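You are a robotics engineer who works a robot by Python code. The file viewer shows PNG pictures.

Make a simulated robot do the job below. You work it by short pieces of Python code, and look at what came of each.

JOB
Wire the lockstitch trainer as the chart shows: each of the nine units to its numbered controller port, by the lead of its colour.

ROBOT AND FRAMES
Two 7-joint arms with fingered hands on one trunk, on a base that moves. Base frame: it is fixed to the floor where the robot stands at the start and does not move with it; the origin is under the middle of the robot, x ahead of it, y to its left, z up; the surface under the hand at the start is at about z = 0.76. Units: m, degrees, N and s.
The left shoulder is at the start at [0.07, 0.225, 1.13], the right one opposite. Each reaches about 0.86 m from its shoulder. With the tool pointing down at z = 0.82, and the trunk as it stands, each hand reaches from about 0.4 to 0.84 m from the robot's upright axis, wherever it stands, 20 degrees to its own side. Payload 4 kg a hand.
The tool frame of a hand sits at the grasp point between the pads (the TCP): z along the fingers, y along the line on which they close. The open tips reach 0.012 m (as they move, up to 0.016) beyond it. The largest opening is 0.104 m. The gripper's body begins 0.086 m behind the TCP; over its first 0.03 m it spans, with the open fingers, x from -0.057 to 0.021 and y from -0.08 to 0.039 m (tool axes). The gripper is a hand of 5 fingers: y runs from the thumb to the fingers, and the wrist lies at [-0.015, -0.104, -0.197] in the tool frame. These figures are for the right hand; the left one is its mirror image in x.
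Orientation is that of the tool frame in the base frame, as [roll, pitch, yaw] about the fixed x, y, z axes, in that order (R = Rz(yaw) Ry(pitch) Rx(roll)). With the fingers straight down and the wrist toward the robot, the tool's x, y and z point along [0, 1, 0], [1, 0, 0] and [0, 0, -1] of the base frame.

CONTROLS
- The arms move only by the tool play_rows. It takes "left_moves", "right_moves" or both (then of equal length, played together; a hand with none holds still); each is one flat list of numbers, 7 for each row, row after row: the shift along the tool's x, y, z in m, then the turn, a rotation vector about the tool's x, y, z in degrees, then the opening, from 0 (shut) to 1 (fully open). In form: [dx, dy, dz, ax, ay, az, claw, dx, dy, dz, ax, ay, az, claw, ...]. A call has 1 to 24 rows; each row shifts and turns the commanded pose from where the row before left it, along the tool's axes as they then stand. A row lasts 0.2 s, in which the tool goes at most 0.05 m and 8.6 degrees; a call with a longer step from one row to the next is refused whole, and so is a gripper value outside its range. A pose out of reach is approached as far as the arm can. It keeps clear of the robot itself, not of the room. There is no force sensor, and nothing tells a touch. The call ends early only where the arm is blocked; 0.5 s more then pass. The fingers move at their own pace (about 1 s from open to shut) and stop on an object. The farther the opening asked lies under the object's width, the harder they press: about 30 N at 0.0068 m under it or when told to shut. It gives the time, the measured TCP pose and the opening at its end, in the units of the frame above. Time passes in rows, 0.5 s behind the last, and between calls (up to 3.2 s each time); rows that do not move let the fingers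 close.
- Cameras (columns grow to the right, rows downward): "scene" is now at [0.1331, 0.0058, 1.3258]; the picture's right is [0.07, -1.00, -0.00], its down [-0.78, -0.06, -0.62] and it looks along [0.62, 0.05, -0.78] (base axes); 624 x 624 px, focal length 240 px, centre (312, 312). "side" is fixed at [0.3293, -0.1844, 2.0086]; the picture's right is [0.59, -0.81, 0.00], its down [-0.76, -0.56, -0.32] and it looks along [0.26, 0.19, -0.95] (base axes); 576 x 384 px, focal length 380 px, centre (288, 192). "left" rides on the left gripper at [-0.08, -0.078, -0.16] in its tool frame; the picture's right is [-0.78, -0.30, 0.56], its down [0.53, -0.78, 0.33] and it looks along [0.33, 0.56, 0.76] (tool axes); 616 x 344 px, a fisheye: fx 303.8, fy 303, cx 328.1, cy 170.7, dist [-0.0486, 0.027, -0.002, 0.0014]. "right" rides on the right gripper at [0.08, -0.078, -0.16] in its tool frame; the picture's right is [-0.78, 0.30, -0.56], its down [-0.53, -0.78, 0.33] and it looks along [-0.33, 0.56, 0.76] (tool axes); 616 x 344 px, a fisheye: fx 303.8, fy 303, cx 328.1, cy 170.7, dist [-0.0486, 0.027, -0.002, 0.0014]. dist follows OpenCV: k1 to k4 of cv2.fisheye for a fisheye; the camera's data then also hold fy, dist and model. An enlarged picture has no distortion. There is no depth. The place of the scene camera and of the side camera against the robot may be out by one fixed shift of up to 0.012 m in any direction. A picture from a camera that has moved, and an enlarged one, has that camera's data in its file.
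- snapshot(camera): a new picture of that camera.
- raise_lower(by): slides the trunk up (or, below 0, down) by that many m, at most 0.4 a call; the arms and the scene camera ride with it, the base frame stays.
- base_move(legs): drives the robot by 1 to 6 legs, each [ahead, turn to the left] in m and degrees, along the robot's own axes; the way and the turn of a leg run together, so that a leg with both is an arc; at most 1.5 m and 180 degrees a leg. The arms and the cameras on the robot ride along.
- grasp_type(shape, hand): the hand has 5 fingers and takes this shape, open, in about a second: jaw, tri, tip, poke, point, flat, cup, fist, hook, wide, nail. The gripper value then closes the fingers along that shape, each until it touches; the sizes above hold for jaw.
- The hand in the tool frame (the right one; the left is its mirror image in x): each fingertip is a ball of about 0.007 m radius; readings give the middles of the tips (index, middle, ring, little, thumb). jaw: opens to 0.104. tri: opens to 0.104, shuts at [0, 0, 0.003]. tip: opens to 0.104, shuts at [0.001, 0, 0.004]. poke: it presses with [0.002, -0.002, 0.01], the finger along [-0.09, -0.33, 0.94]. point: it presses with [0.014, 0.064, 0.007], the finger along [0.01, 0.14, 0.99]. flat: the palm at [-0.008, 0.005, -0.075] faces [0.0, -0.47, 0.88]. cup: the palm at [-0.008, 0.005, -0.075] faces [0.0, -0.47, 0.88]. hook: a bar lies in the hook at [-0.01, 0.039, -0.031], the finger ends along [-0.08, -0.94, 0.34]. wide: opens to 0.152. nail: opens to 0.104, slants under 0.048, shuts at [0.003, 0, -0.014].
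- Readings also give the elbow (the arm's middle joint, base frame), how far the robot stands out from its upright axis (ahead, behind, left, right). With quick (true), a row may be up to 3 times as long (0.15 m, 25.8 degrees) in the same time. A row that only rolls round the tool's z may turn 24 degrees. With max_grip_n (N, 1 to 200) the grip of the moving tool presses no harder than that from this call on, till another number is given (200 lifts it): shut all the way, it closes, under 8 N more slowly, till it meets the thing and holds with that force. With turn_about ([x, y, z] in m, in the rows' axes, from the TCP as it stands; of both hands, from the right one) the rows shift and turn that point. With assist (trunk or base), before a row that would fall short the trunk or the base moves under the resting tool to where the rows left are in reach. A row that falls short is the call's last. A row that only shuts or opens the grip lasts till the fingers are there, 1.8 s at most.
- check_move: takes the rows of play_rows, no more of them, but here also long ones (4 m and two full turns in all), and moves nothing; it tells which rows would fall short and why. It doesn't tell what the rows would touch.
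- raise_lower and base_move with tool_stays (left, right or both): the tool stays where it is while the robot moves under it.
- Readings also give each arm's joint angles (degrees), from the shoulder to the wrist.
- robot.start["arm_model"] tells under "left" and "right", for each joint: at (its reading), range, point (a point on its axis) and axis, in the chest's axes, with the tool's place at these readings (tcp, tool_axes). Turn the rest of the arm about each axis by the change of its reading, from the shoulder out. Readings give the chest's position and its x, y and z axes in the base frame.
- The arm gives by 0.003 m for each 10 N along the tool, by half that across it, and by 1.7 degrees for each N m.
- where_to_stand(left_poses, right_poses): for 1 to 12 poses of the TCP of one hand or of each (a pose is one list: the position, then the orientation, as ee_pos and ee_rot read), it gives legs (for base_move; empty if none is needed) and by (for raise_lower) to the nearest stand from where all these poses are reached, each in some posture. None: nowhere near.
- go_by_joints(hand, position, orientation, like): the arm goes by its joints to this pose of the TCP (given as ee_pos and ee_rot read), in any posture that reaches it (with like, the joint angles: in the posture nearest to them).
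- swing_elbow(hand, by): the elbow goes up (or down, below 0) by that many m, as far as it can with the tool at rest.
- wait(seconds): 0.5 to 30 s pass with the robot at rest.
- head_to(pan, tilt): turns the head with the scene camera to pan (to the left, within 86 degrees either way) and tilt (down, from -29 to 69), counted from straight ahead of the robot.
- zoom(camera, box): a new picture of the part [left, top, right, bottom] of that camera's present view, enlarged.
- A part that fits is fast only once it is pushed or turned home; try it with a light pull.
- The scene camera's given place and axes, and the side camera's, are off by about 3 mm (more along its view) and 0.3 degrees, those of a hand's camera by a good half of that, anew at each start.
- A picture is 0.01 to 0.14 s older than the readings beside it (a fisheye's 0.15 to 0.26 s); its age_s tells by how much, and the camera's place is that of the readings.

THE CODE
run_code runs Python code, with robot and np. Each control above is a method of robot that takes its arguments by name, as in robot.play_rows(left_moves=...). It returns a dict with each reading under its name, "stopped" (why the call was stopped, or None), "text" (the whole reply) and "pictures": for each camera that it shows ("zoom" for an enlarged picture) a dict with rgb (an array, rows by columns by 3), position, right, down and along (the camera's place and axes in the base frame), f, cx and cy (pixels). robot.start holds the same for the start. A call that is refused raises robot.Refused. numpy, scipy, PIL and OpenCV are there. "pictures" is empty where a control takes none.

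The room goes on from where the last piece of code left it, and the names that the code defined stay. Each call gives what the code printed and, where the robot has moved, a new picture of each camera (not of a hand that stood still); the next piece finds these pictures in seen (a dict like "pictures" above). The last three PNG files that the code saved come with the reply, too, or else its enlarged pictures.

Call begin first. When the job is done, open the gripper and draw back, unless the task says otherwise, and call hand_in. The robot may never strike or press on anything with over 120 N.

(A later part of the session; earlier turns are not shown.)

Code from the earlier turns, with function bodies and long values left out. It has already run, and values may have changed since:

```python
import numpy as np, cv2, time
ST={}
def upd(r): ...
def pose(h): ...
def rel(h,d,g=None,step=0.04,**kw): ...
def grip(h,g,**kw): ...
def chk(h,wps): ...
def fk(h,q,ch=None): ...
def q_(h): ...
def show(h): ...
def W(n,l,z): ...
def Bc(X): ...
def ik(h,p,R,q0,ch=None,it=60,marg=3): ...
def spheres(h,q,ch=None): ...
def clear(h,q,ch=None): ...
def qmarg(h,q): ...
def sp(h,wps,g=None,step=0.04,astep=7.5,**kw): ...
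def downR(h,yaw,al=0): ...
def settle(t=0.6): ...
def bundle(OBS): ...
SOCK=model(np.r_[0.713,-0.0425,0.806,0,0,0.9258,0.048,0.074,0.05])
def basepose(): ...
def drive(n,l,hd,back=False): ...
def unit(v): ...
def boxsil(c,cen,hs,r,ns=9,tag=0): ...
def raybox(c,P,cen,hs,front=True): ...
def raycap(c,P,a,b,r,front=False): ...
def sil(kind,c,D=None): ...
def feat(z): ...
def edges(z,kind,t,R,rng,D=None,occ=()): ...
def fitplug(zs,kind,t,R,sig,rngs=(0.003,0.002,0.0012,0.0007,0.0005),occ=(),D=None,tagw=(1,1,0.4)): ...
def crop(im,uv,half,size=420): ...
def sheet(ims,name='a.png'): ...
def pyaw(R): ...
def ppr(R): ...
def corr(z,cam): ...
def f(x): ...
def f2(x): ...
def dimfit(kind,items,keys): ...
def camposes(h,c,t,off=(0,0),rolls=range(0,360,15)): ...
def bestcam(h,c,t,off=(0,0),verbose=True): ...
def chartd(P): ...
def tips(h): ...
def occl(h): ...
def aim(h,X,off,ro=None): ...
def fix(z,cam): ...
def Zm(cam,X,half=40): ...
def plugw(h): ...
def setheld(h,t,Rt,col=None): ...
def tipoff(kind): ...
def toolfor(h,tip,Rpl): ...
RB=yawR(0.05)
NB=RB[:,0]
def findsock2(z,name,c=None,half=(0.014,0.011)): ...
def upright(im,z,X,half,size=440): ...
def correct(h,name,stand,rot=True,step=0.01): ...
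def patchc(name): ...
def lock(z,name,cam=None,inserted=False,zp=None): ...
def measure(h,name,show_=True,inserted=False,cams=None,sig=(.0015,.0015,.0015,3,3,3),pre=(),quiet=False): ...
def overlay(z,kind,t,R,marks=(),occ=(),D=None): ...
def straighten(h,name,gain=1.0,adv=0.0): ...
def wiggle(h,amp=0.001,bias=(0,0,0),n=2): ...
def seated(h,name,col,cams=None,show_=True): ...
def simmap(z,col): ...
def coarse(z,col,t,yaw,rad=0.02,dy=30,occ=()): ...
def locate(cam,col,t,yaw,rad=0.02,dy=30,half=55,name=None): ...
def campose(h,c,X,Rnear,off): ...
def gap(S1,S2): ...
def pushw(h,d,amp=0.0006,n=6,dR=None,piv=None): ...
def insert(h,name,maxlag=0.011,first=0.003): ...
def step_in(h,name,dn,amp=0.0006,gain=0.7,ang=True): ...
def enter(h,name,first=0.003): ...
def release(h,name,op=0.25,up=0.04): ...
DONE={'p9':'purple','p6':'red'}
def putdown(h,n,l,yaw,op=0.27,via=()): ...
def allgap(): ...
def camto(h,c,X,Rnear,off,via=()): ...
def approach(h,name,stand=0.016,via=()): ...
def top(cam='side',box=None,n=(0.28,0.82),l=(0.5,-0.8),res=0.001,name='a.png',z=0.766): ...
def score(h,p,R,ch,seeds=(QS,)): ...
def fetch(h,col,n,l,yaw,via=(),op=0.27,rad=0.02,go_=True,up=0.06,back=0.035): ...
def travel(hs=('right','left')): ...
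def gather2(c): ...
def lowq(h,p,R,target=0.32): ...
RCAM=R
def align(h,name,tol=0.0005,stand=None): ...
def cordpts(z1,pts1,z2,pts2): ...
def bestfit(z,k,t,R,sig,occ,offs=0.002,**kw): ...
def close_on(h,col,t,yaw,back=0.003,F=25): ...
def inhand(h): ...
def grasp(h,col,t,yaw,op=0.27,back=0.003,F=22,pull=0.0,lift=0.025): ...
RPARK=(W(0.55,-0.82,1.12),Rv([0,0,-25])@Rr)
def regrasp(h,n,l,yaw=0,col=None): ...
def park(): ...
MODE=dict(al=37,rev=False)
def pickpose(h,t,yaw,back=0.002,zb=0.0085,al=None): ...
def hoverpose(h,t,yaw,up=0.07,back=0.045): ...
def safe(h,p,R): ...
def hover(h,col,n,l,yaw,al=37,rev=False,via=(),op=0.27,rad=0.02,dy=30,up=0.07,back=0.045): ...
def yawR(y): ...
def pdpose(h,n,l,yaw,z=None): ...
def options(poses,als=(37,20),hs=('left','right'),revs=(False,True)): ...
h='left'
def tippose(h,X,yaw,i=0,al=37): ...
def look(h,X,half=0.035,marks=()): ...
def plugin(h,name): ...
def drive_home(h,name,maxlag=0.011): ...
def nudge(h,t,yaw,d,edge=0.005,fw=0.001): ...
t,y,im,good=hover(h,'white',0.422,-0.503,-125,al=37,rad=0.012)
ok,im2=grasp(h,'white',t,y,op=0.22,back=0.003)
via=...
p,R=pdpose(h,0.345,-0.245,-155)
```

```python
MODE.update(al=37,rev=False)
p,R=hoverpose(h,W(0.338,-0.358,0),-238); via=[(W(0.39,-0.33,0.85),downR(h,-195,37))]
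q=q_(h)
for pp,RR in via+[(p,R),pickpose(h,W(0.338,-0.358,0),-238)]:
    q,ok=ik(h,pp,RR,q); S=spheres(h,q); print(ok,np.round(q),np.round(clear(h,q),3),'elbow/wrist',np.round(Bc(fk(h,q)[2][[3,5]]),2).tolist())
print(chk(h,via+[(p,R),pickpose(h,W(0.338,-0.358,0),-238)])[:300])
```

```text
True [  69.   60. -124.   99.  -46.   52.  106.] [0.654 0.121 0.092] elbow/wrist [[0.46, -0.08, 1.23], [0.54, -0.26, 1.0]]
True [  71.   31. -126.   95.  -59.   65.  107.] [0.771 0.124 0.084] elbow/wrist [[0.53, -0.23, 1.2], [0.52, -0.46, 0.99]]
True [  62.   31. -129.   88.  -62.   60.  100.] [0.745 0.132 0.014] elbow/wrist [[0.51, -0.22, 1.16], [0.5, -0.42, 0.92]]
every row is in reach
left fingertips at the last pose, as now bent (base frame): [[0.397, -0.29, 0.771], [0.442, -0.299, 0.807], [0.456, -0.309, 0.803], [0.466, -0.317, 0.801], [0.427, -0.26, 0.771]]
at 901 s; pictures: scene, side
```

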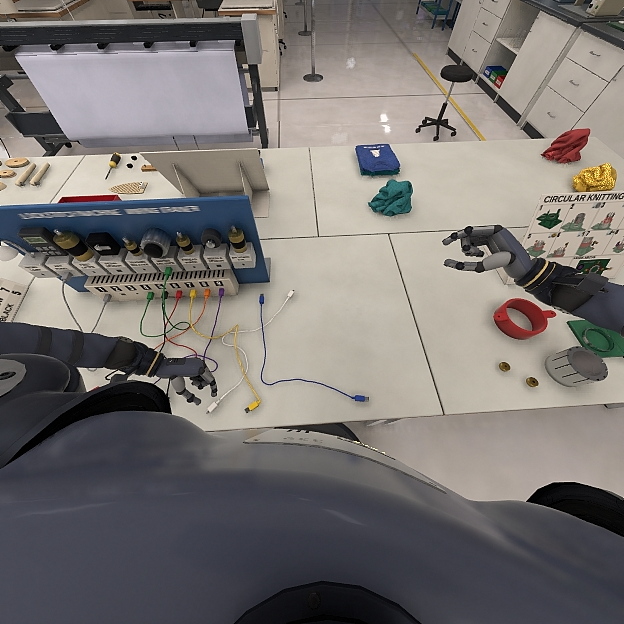

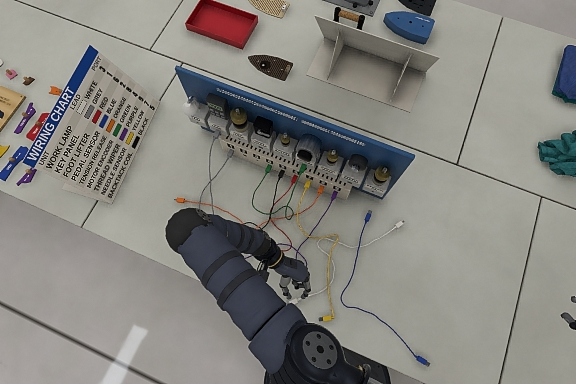

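```python
t,y,im,good=hover(h,'yellow',0.336,-0.356,-238,al=37,rad=0.012,via=via); print(good,y); show(h)
if good:
    ok,im2=grasp(h,'yellow',t,y,op=0.23,back=0.003); print(ok); sheet([im,im2]); show(h)
    w=[pdpose(h,0.38,-0.37,-215,0.85),pdpose(h,0.43,-0.40,-160,0.88),pdpose(h,0.48,-0.42,-100,0.89),pdpose(h,0.54,-0.37,-45,0.90),pdpose(h,0.59,-0.28,0,0.92)]
    print(chk(h,w)[:300])
```

```text
locate yellow score 0.93 [ 0.3327 -0.3578  0.7683] [121.2   0.1   0. ] [(65, 78)]
True -238.846777537834
left pos [0.4432, -0.3074, 0.8429] rot [179.8, 37.3, -45.1] w 0.0289 q [71.3, 30.9, -126.6, 96.1, -59.1, 65.0, 107.4] elb [0.5685, -0.1022, 1.2043] chest [0.2099, -0.4678, 1.3079]
 refit [0.3 0.7 0. ] [121.3  -0.3  -0.3] [(48, 62)]
 held w 0.0112 inhand [-3.  -1.5  6.1] [121.8  -0.3  -0.6] [(39, 54)]
  w1 0.0106 [-0.0006, 0.0122, 0.004] [-0.0012, -0.0126, 0.0036]
True
left pos [0.4081, -0.2769, 0.7959] rot [179.9, 36.9, -45.4] w 0.0112 q [64.0, 33.7, -127.4, 94.4, -65.6, 61.3, 104.6] elb [0.5459, -0.0876, 1.1725] chest [0.2101, -0.4695, 1.3086]
every row is in reach
left fingertips at the last pose, as now bent (base frame): [[0.632, -0.127, 0.922], [0.592, -0.152, 0.966], [0.575, -0.157, 0.961], [0.563, -0.161, 0.958], [0.637, -0.152, 0.922]]
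at 912 s; pictures: scene, left, side, a.png
```

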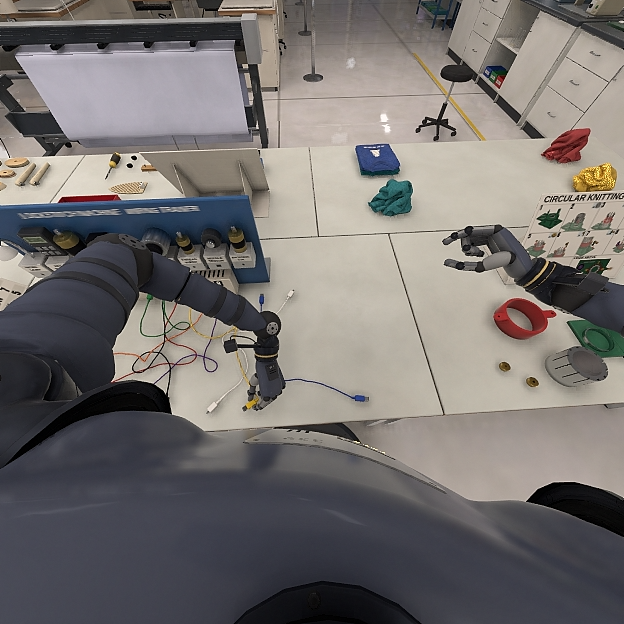

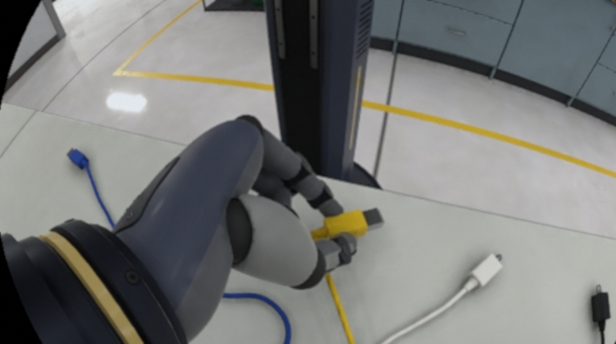

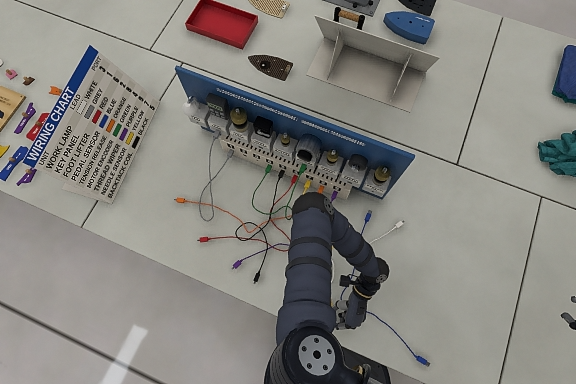

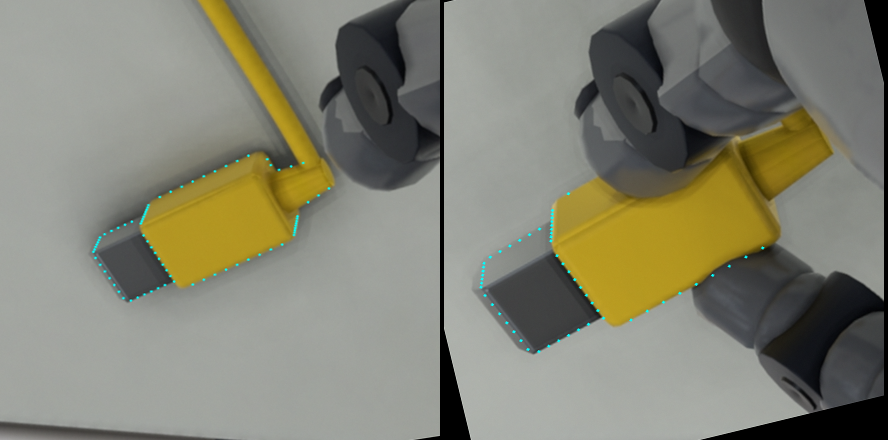

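```python
w=[pdpose(h,0.37,-0.36,-215,0.84),pdpose(h,0.40,-0.38,-175,0.86),pdpose(h,0.42,-0.42,-150,0.86),pdpose(h,0.43,-0.46,-130,0.86),pdpose(h,0.45,-0.47,-110,0.86)]
for ww in w:
    sp(h,[ww],step=0.025); print(np.round(q_(h)))
```

```text
[  68.   48. -122.   98.  -56.   59.  109.]
[  63.   64. -116.  103.  -42.   40.  117.]
[  58.   68. -113.  110.  -36.   18.  123.]
[  51.   67. -111.  118.  -30.   -7.  128.]
[ 37.  66. -99. 122. -32. -28. 135.]
at 919 s; pictures: scene, left, side
```

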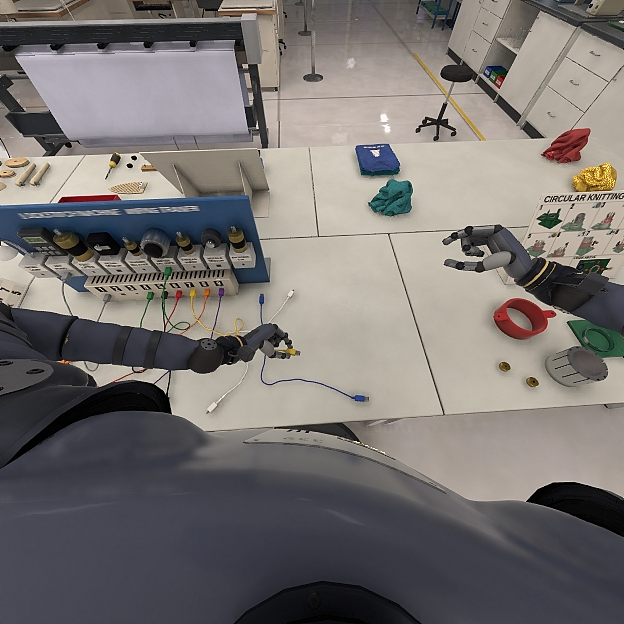

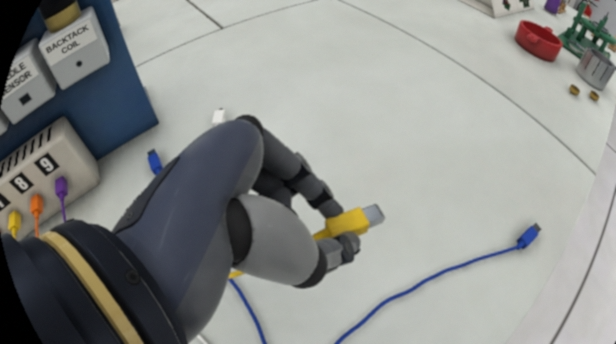

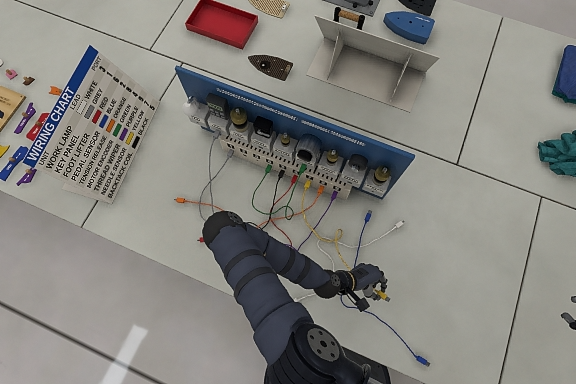

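```python
upd(robot.raise_lower(by=0.09))
w=[pdpose(h,0.52,-0.42,-60,0.94),pdpose(h,0.59,-0.29,0,0.94)]
for ww in w:
    sp(h,[ww],step=0.025); print(np.round(q_(h)))
settle(); im=inhand(h)
p,R=toolfor(h,SOCK['u8']+0.011*NB,RB); q,ok=ik(h,p,R,q_(h)); print(ok,np.round(q),qmarg(h,q),np.round(clear(h,q),3))
sheet([im],'b.png')
```

```text
[ 24.  57. -89. 124. -27. -74. 156.]
[   5.   40.  -47.  111.  -16. -106.  163.]
 held w 0.0099 inhand [-3.4 -2.2  6.2] [-0.1 -0.1 -0.3] [(46, 57)]
True [ 16.  39. -44.  93. -10. -94. 157.] 15.341718532459652 [0.665 0.029 0.171]
at 925 s; pictures: scene, right, left, side, b.png
```

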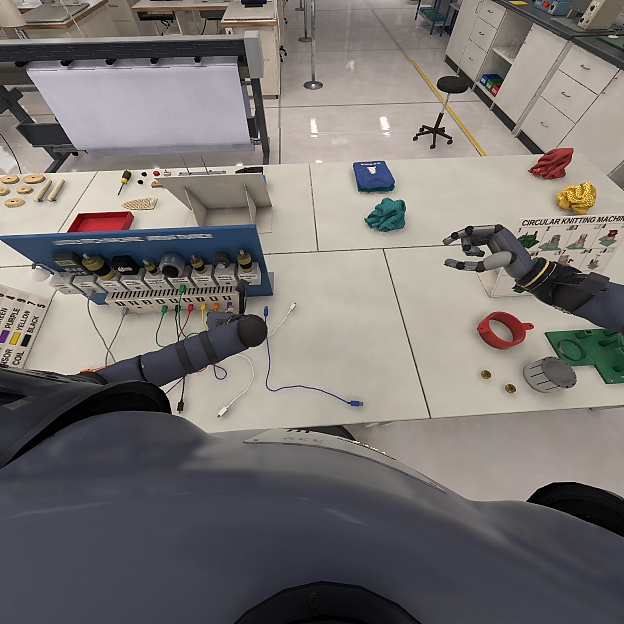

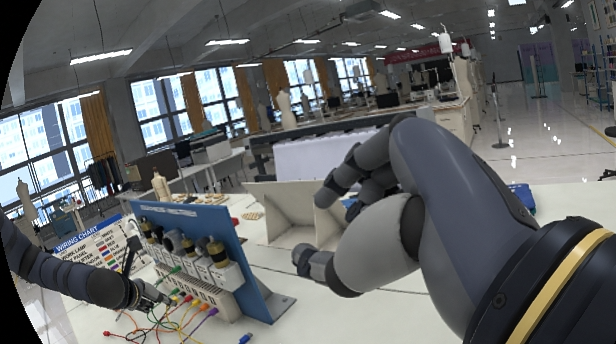

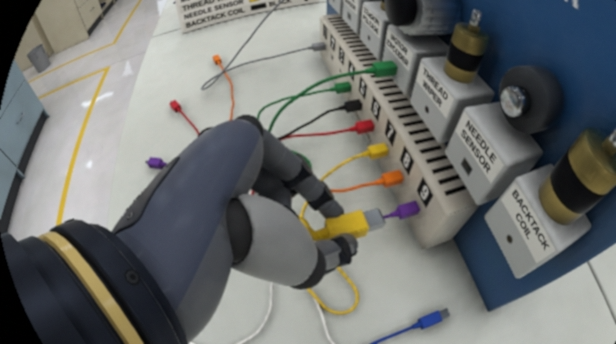

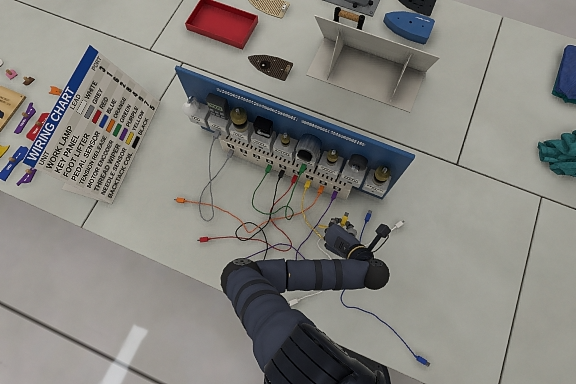

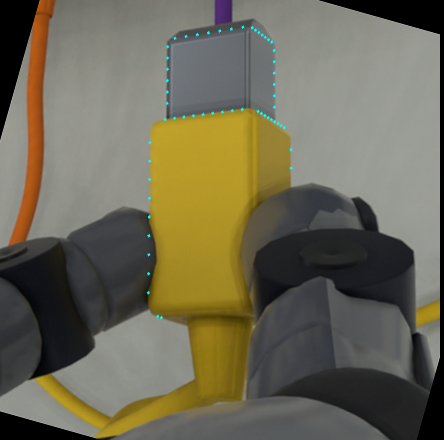

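```python
upd(robot.swing_elbow(hand='left',by=-0.05)); print(np.round(q_(h)))
approach(h,'u8',0.018)
camto('right',(0.45,-0.68,0.99),SOCK['u8'],RCAM,(-60,-30),via=[W(0,-0.08,0.12)])
print(align(h,'u8',tol=0.0005))
```

```text
[-10.  22. -22. 111. -35. -96. 141.]
left pos [0.7068, -0.1041, 0.9309] rot [178.6, 37.0, -167.9] w 0.0105 q [0.0, 22.9, -18.4, 98.3, -29.5, -88.5, 138.5] elb [0.3158, -0.1255, 1.092] chest [0.2093, -0.4682, 1.3981]
 cam gap 0.168 [1.054 0.215 0.117] True
 now 0.168 [1.055 0.215 0.116]
u8 tip(n,l,z)mm [-17.03   2.66   0.8 ] ypr [-0.4  0.6  0.6] inl [(38, 58), (37, 60)] lock [0.98, 1.0] inhand [-2.7 -1.4  8.5]
u8 tip(n,l,z)mm [-8.31  0.54  0.7 ] ypr [-0.6  0.7  0.6] inl [(41, 58), (35, 58)] lock [0.98, 0.98] inhand [-2.8 -1.6  7.9]
u8 tip(n,l,z)mm [-6.64 -0.23 -0.05] ypr [-0.8  0.8  0.6] inl [(40, 58), (35, 58)] lock [0.97, 0.83] inhand [-2.6 -1.2  8.6]
True
at 934 s; pictures: scene, right, left, side, a.png
```

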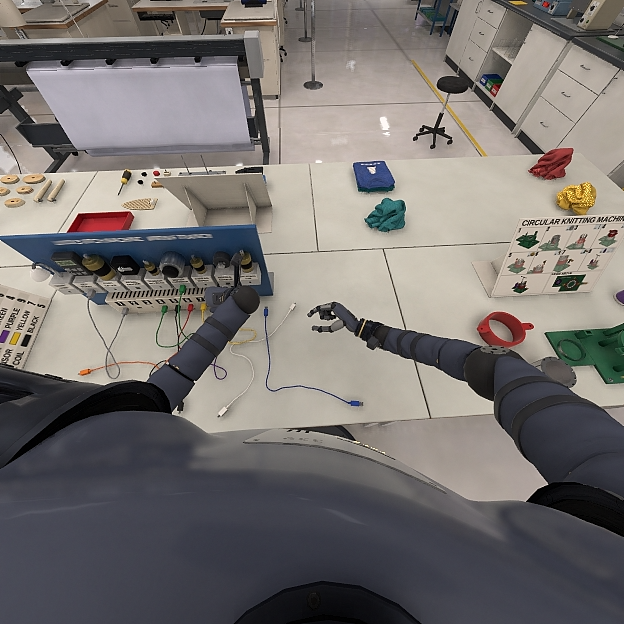

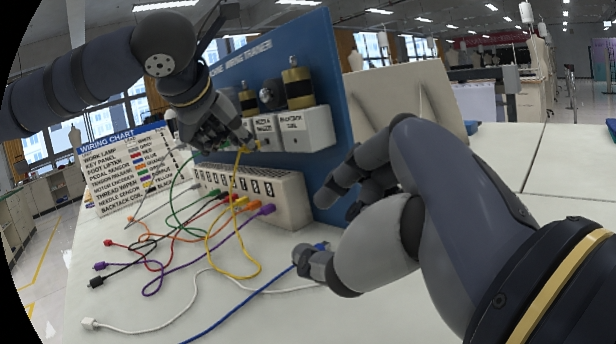

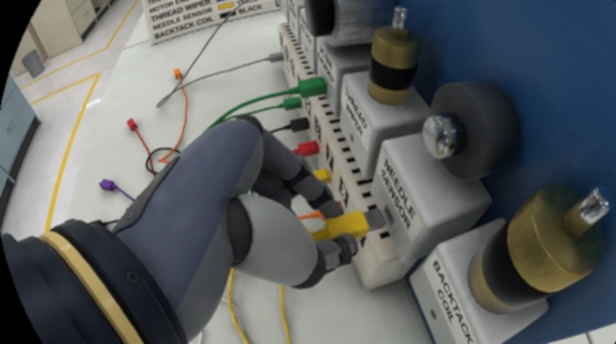

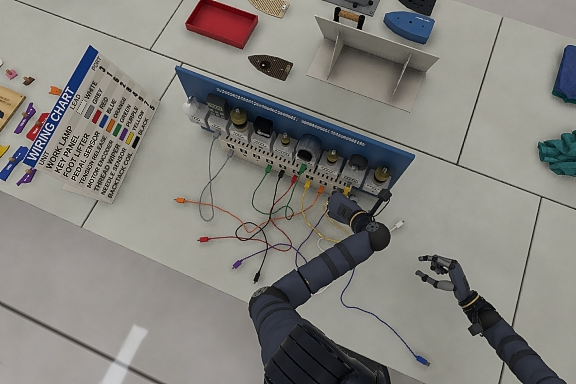

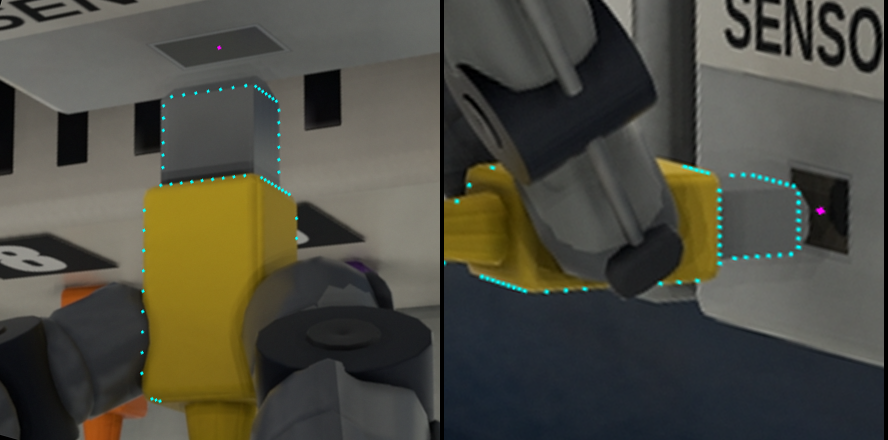

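```python
print(plugin(h,'u8'),DONE)
```

```text
u8 tip(n,l,z)mm [2.71 0.09 0.19] ypr [-3.9  1.4  2. ] inl [(31, 58), (31, 61)] lock [0.91, 0.99] inhand [-4.4 -0.4  7.9]
u8 tip(n,l,z)mm [ 5.1  -0.25  0.15] ypr [ 0.9  1.  -0.9] inl [(37, 54), (25, 54)] lock [0.99, 0.94] inhand [-2.2 -0.5  7.9]
   cmd 7.5 lag 2.4 [0.2093, -0.4679, 1.3995]
u8 tip(n,l,z)mm [ 6.75 -0.45  0.15] ypr [ 0.5  0.5 -0.4] inl [(31, 58), (17, 54)] lock [0.95, 0.89] inhand [-1.5 -0.3  7.9]
   cmd 12.5 lag 5.7 [0.2074, -0.4676, 1.3996]
u8 tip(n,l,z)mm [11.55  0.1   0.13] ypr [ 0.4  0.7 -0.8] inl [(35, 58), (25, 53)] lock [0.95, 0.77] inhand [-1.8 -0.5  7.2]
   cmd 17.5 lag 6.0 [0.2073, -0.4679, 1.3996]
 spring [ 1.   0.3 -0.7]
SEATED? u8 yellow front(n,l,z)mm [-0.3  -0.77  0.26] [-0.6  1.1 -0. ] [(45, 79), (49, 72)] [0.93, 0.99]
True {'p9': 'purple', 'p6': 'red', 'p8': 'orange', 'p1': 'grey', 'u2': 'grey', 'p5': 'black', 'p7': 'yellow', 'p4': 'green', 'u6': 'green', 'u8': 'yellow'}
at 947 s; pictures: scene, left, side, a.png
```

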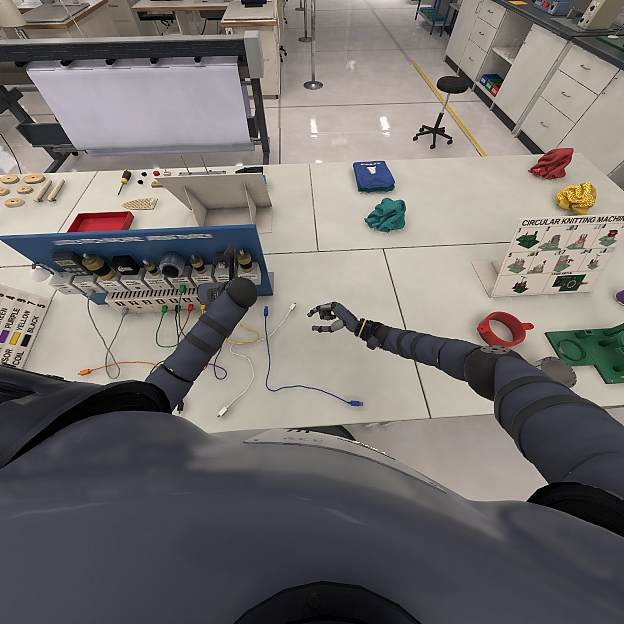

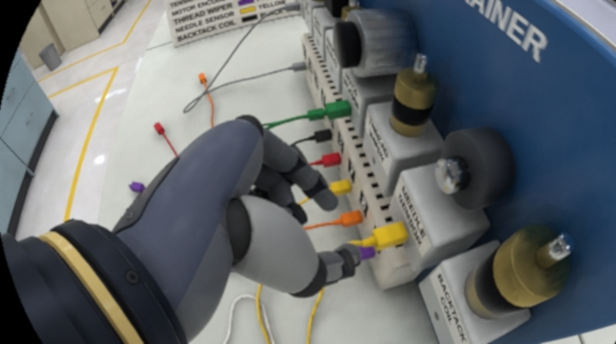

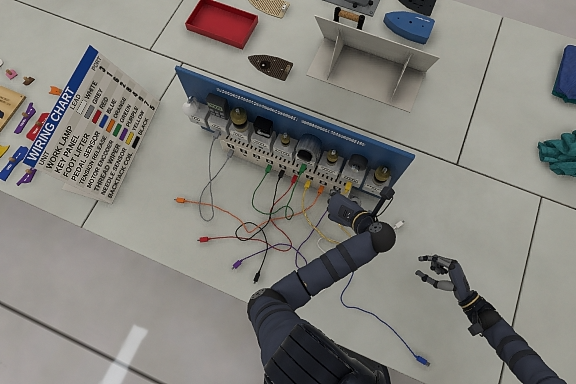

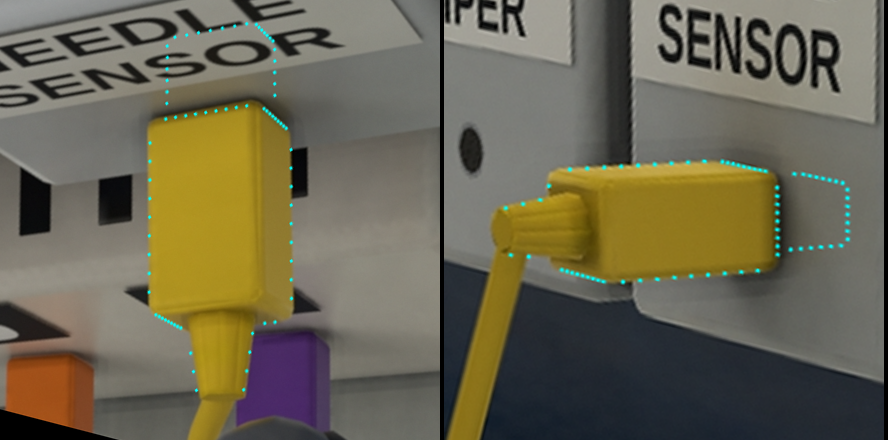

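```python
sp(h,[(W(0.58,-0.29,0.98),downR(h,-10,37))]); 
sp('right',[(pose('right')[0]+W(0,-0.12,0.12),pose('right')[1]),(RPARK[0]+[0,0,0.09],RPARK[1])])
sp(h,[(W(0.50,-0.50,0.95),downR(h,-60,37))]); upd(robot.raise_lower(by=1.308-ST['chest position'][2]))
t,y,im,good=hover(h,'blue',0.335,-0.665,-95,al=37,rad=0.015); print(good,y); show(h)
top('side',n=(0.28,0.80),l=(0.15,-0.75),res=0.0009,name='b.png');
```

```text
locate blue score 0.89 [ 0.3304 -0.6589  0.7683] [-98.2  -0.1   0.1] [(66, 73)]
True -98.21526178092824
left pos [0.468, -0.5237, 0.8416] rot [-179.9, 37.2, 98.2] w 0.0294 q [-9.3, 27.0, -67.7, 118.8, -37.8, -55.4, 106.3] elb [0.2577, -0.1108, 1.0072] chest [0.2081, -0.469, 1.3075]
at 958 s; pictures: scene, right, left, side, a.png, b.png
```

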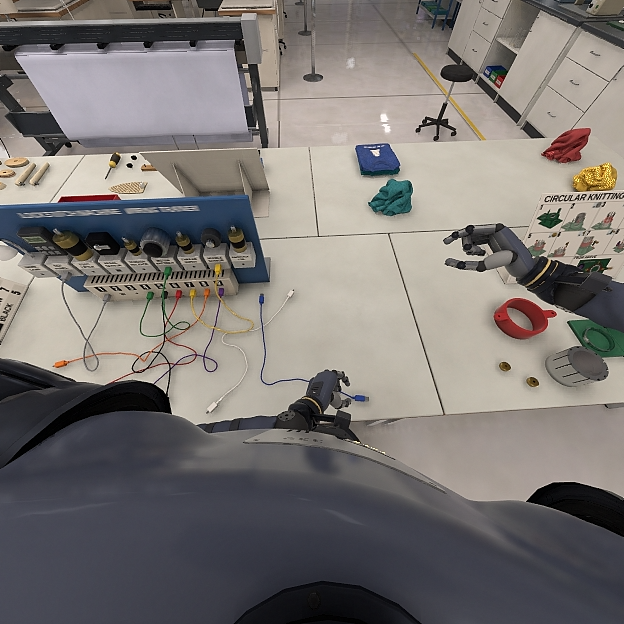

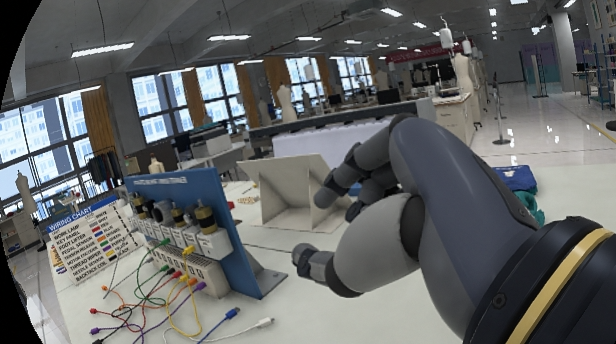

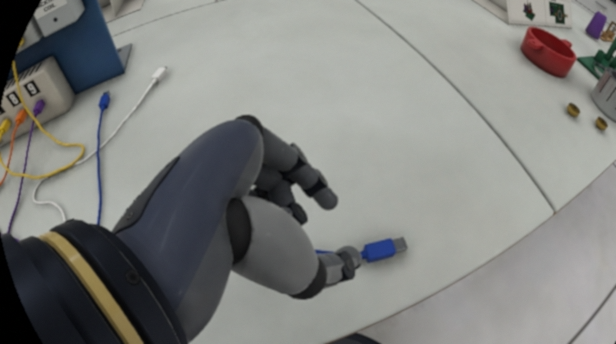

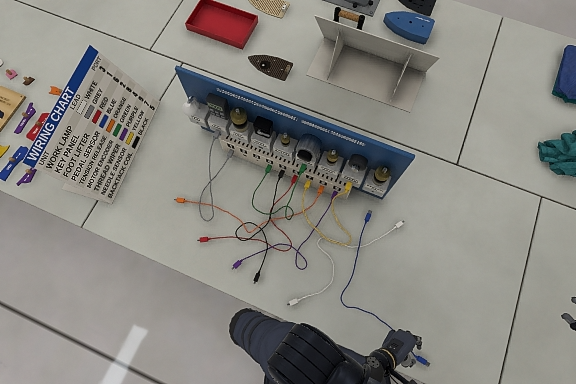

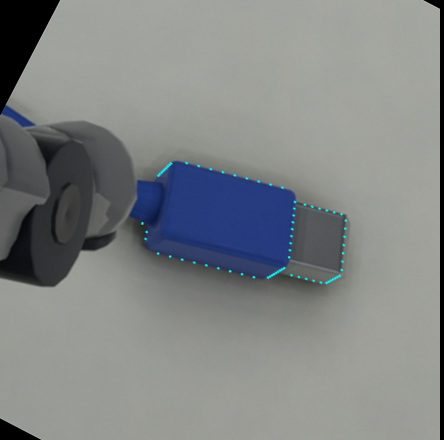

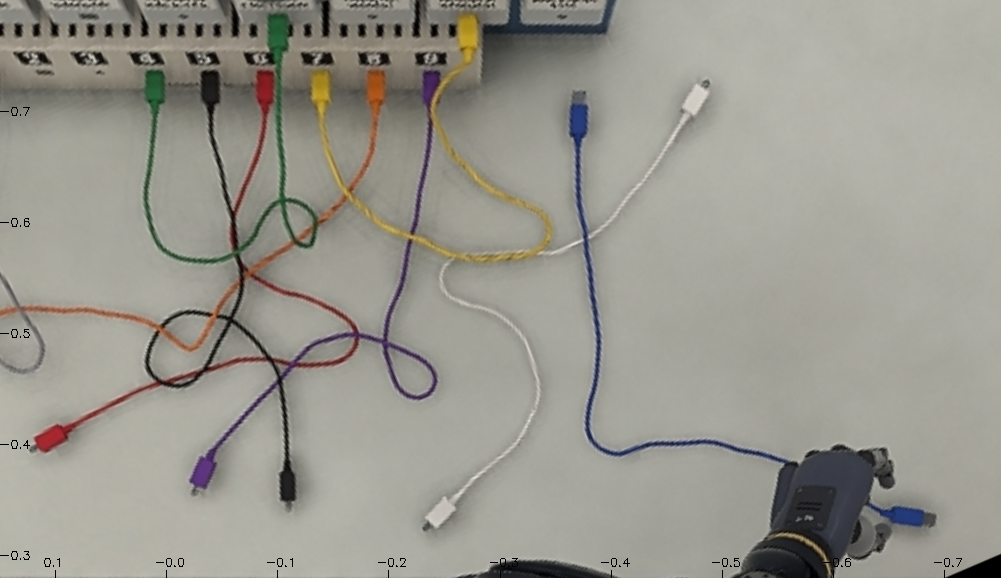

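```python
ok,im2=grasp(h,'blue',t,y,op=0.25,back=0.002); print(ok); sheet([im2],'b.png')
assert ok
via=[pdpose(h,0.38,-0.62,-85,0.85),pdpose(h,0.45,-0.52,-65,0.89),pdpose(h,0.47,-0.38,-45,0.89),pdpose(h,0.44,-0.25,-30,0.88),pdpose(h,0.40,-0.165,-20,0.83)]
print(chk(h,via)[:100])
putdown(h,0.395,-0.165,-20,via=via); show(h)
t,y,im,good=hover(h,'blue',0.685,-0.367,-4,al=37,rad=0.015,via=[(W(0.48,-0.28,0.87),downR(h,-15,37)),(W(0.55,-0.38,0.87),downR(h,-10,37))]); print(good,y); show(h)
top('side',n=(0.28,0.80),l=(0.15,-0.75),res=0.0009,name='b.png');
```

```text
refit [0.4 0.1 0.1] [-98.3  -0.2  -0.2] [(53, 63)]
 held w 0.0131 inhand [-0.5 -1.   4.3] [-99.3  -0.5  -0.2] [(45, 53)]
  w1 0.0144 [-0.0009, 0.0122, 0.0028] [-0.0005, -0.0131, 0.0029]
True
every row is in reach
left fingertips at the last pose, as now bent (base frame): [[0.43, -0.056, 0.
left pos [0.4177, -0.0691, 0.8212] rot [-179.9, 37.1, 174.3] w 0.0268 q [-63.4, 32.8, -3.3, 121.2, -49.1, -55.2, 161.5] elb [0.0576, -0.0584, 1.1649] chest [0.209, -0.4686, 1.3069]
locate blue score 0.96 [ 0.6831 -0.3672  0.7683] [ 1.3  0.  -0.1] [(68, 76)]
True 1.2587381972071228
left pos [0.7014, -0.2106, 0.8433] rot [179.7, 37.1, -171.4] w 0.0268 q [0.6, 11.5, -24.6, 99.6, -40.0, -92.3, 136.6] elb [0.3126, -0.1905, 0.983] chest [0.209, -0.4683, 1.3069]
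at 978 s; pictures: scene, left, side, a.png, b.png
```

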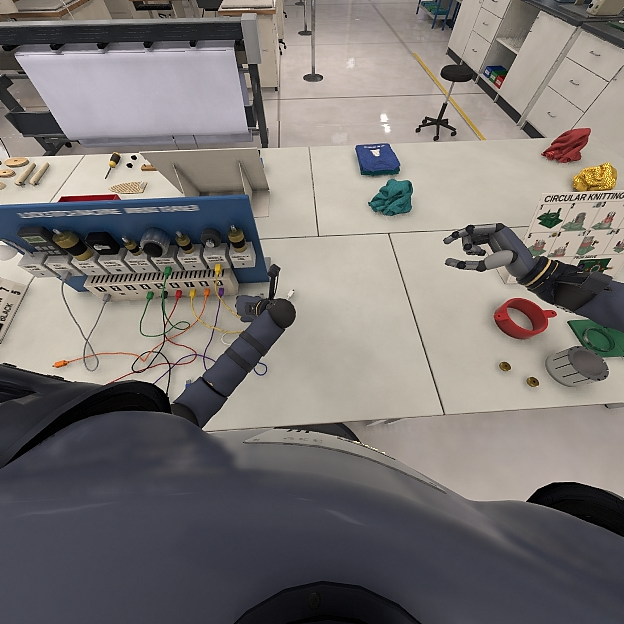

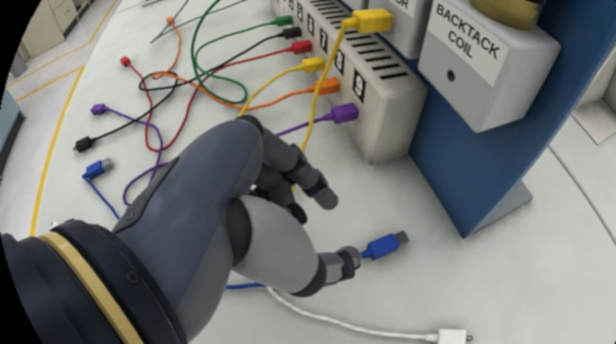

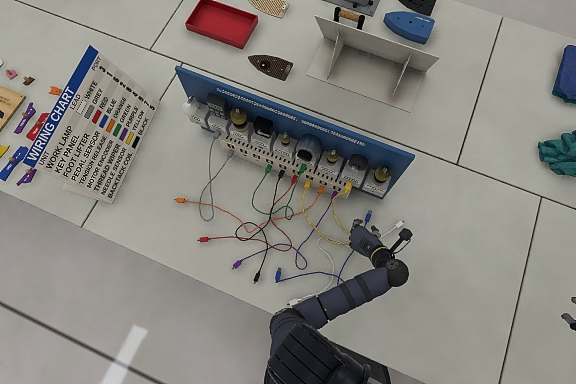

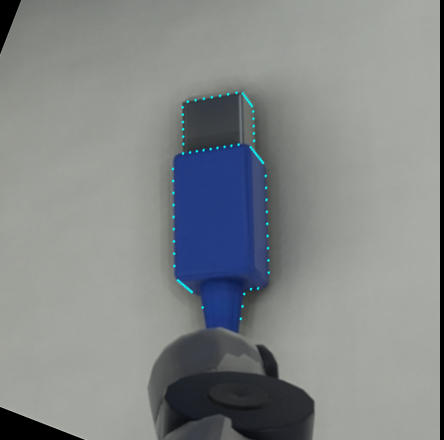

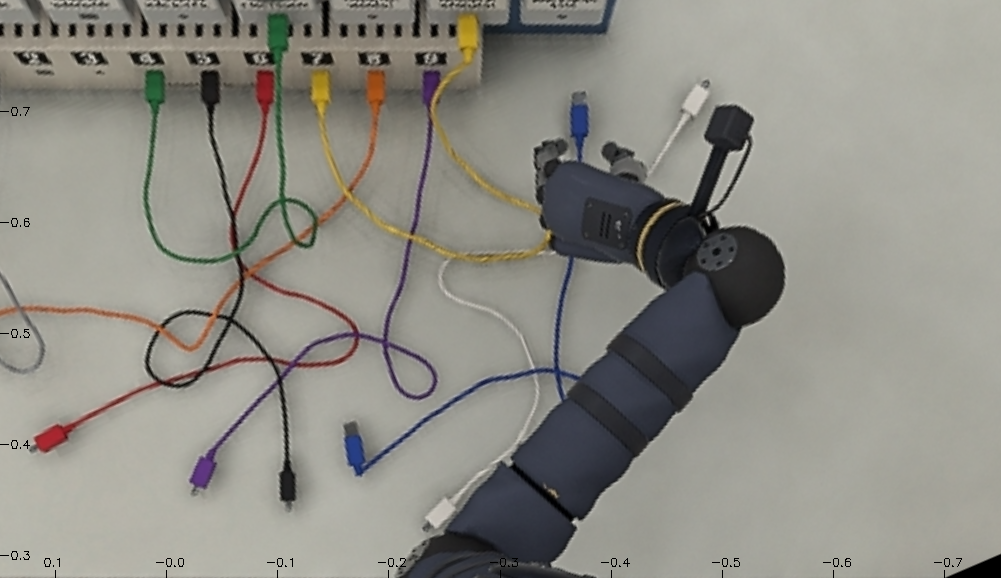

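```python
ok,im2=grasp(h,'blue',t,y,op=0.25,back=0.003,pull=0.008); print(ok); sheet([im2],'b.png')
assert ok
sp(h,[pdpose(h,0.62,-0.39,-5,0.84),pdpose(h,0.58,-0.38,-10,0.90)],step=0.025)
upd(robot.raise_lower(by=0.135))
w=[pdpose(h,0.58,-0.25,-10,1.05),pdpose(h,0.575,-0.08,-5,1.05),pdpose(h,0.59,0.07,0,1.02),pdpose(h,0.61,0.095,0,0.995)]
print(chk(h,w)[:100]); sp(h,w,step=0.025); settle(); show(h)
top('side',n=(0.28,0.80),l=(0.3,-0.6),res=0.0009,name='a.png');
```

```text
refit [-0.8 -1.4  0. ] [ 1.3 -0.1 -0.2] [(53, 62)]
 held w 0.0113 inhand [-1.6 -1.5  5.3] [ 0.2 -0.2 -0.1] [(33, 54)]
  w1 0.0112 [-0.0011, 0.011, 0.0031] [-0.0014, -0.0129, 0.003]
True
every row is in reach
left fingertips at the last pose, as now bent (base frame): [[0.568, 0.243, 0.
left pos [0.567, 0.2322, 1.003] rot [179.4, 37.0, -166.2] w 0.0102 q [-35.5, 46.7, 24.5, 89.0, 2.4, -48.8, 128.7] elb [0.1882, 0.0016, 1.2509] chest [0.21, -0.468, 1.4415]
at 996 s; pictures: scene, right, left, side, b.png, a.png
```

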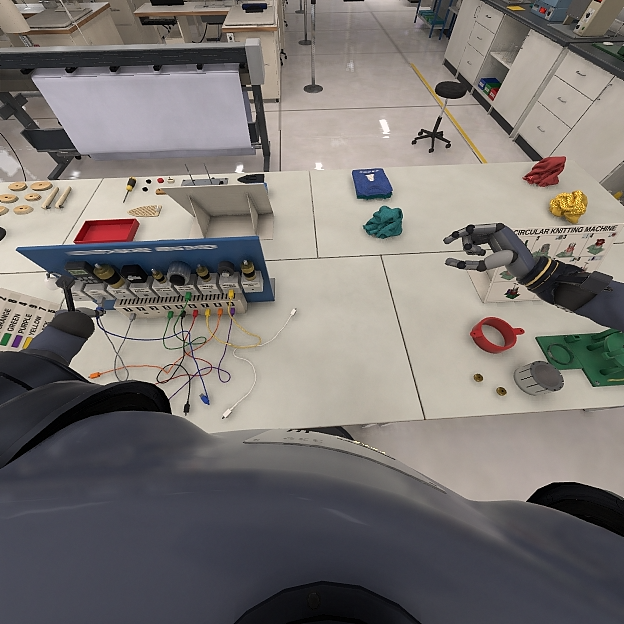

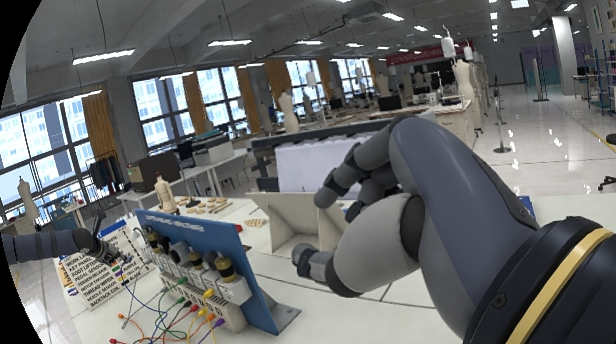

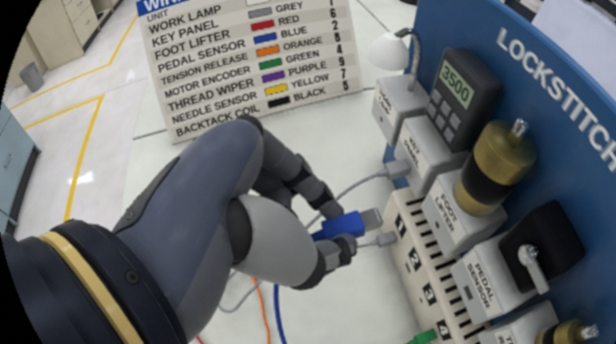

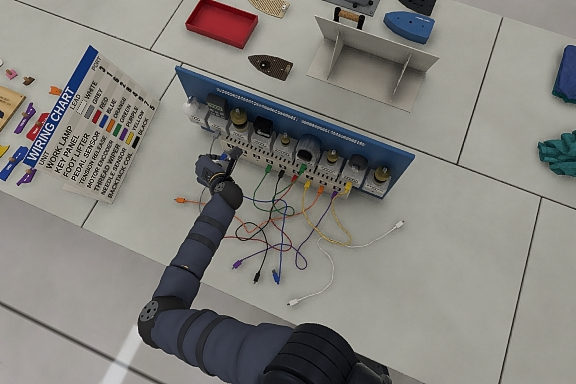

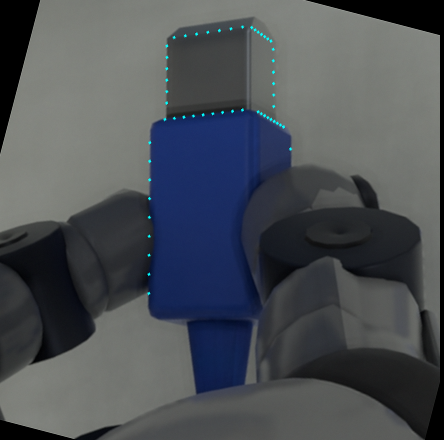

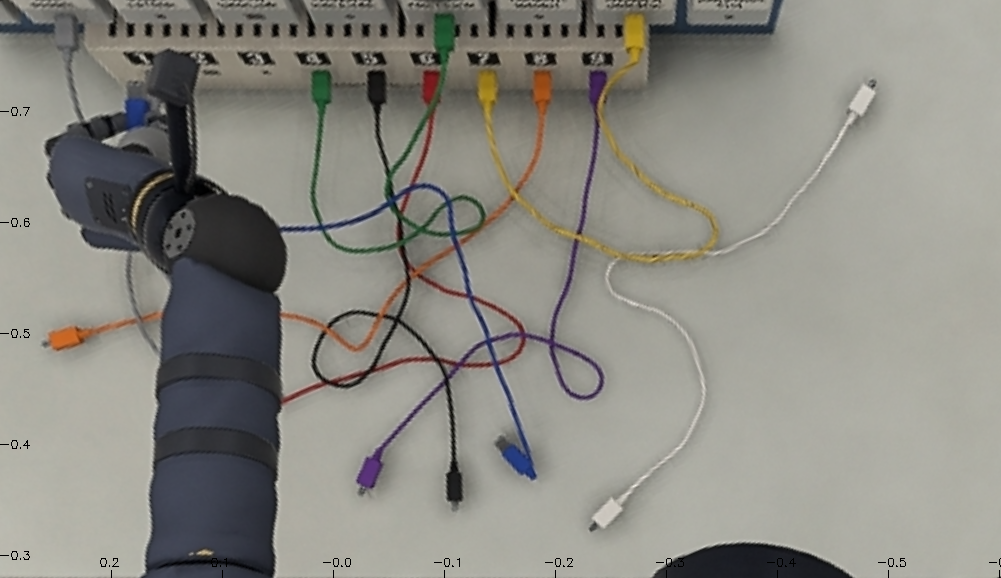

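```python
upd(robot.raise_lower(by=1.308-ST['chest position'][2])); settle(); inhand(h)
approach(h,'p2',0.018)
camto('right',(0.42,-0.34,0.97),SOCK['p2'],RCAM,(-60,-30),via=[W(-0.02,-0.2,0.12)])
print(align(h,'p2',tol=0.0005))
```

```text
held w 0.01 inhand [-2.  -1.6  5.3] [4.7 2.  0.3] [(32, 54)]
left pos [0.6262, 0.25, 0.8089] rot [179.9, 34.8, -170.6] w 0.0104 q [-14.2, 48.4, 8.1, 65.8, 2.6, -37.7, 123.3] elb [0.2681, 0.0024, 1.0957] chest [0.2093, -0.4672, 1.3083]
 cam gap 0.171 [0.727 0.126 0.092] False
Traceback (most recent call last):
  File "code169", line 3, in <module>
    camto('right',(0.42,-0.34,0.97),SOCK['p2'],RCAM,(-60,-30),via=[W(-0.02,-0.2,0.12)])
    ~~~~~^^^^^^^^^^^^^^^^^^^^^^^^^^^^^^^^^^^^^^^^^^^^^^^^^^^^^^^^^^^^^^^^^^^^^^^^^^^^^^
  File "code63", line 6, in camto
    sp(h,[(pl+np.array(v),Rl) for v in via]+[(pl,Rl)],step=0.035); settle(); print(' now',round(allgap(),3),np.round(clear(h,q_(h)),3))
    ~~^^^^^^^^^^^^^^^^^^^^^^^^^^^^^^^^^^^^^^^^^^^^^^^^^^^^^^^^^^^
  File "code24", line 4, in sp
    if not t.startswith('every'): raise RuntimeError(t.split('\n')[0])
                                  ^^^^^^^^^^^^^^^^^^^^^^^^^^^^^^^^^^^^
RuntimeError: right hand would fall short: row 2 (row 2: the arm would meet the robot's body; short by 0.051 m and 0.0 degrees; the last pose is in reach with the trunk moved by -0.1 m; with assist the robot looks for a place from which the rows are in reach)
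at 1004 s; pictures: scene, right, left, side, 1729_zoom.png
```

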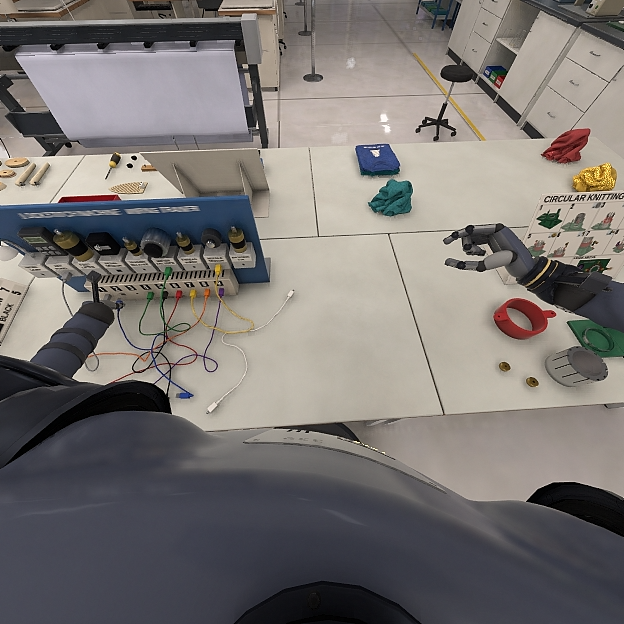

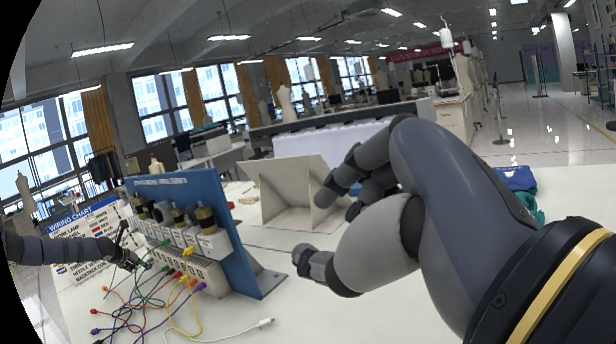

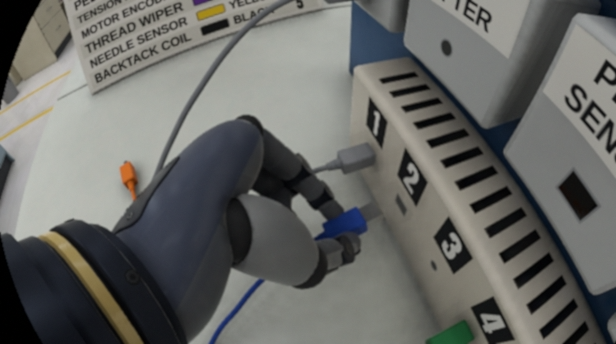

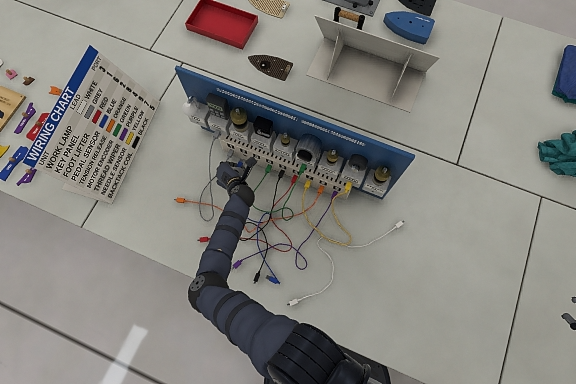

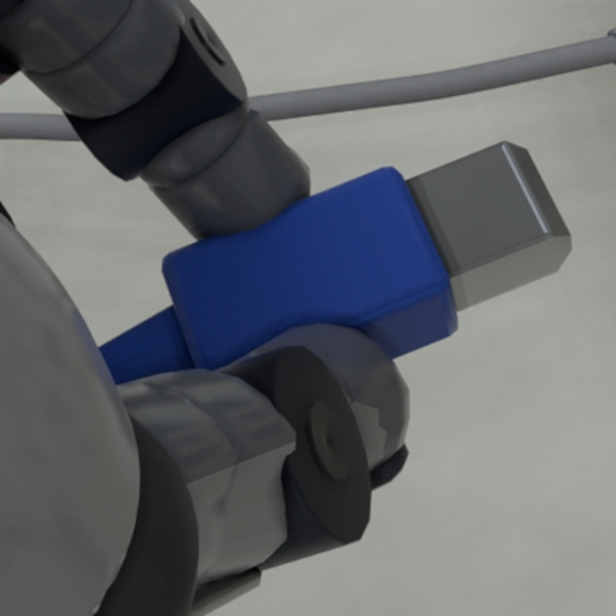

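```python
im=inhand(h)
for c in [(0.44,-0.42,0.98),(0.44,-0.39,0.99),(0.42,-0.42,0.98)]:
    pl,Rl=campose('right',W(*c),SOCK['p2'],RCAM,(-60,-30)); print(c,np.round(Bc(pl),3),chk('right',[(pl+W(0,-0.15,0.1),Rl),(pl,Rl)])[:40])
camto('right',(0.44,-0.42,0.98),SOCK['p2'],RCAM,(-60,-30),via=[W(0,-0.15,0.1)])
e,Rt=measure(h,'p2',sig=(.002,.002,.002,4,4,4),pre=[im])
```

```text
held w 0.0104 inhand [-3.  -1.8  5.3] [6.7 2.  0. ] [(24, 53)]
(0.44, -0.42, 0.98) [ 0.532 -0.285  0.871] every row is in reach
right fingertips a
(0.44, -0.39, 0.99) [ 0.534 -0.26   0.877] every row is in reach
right fingertips a
(0.42, -0.42, 0.98) [ 0.516 -0.288  0.872] every row is in reach
right fingertips a
 cam gap 0.23 [0.792 0.113 0.101] True
 now 0.229 [0.791 0.113 0.101]
p2 tip(n,l,z)mm [-18.48   0.06   2.03] ypr [-0.5 10.4 -2.2] inl [(38, 57), (38, 63)] lock [0.99, 0.99] inhand [-1.8 -1.1  7. ]
at 1009 s; pictures: scene, right, side, a.png
```

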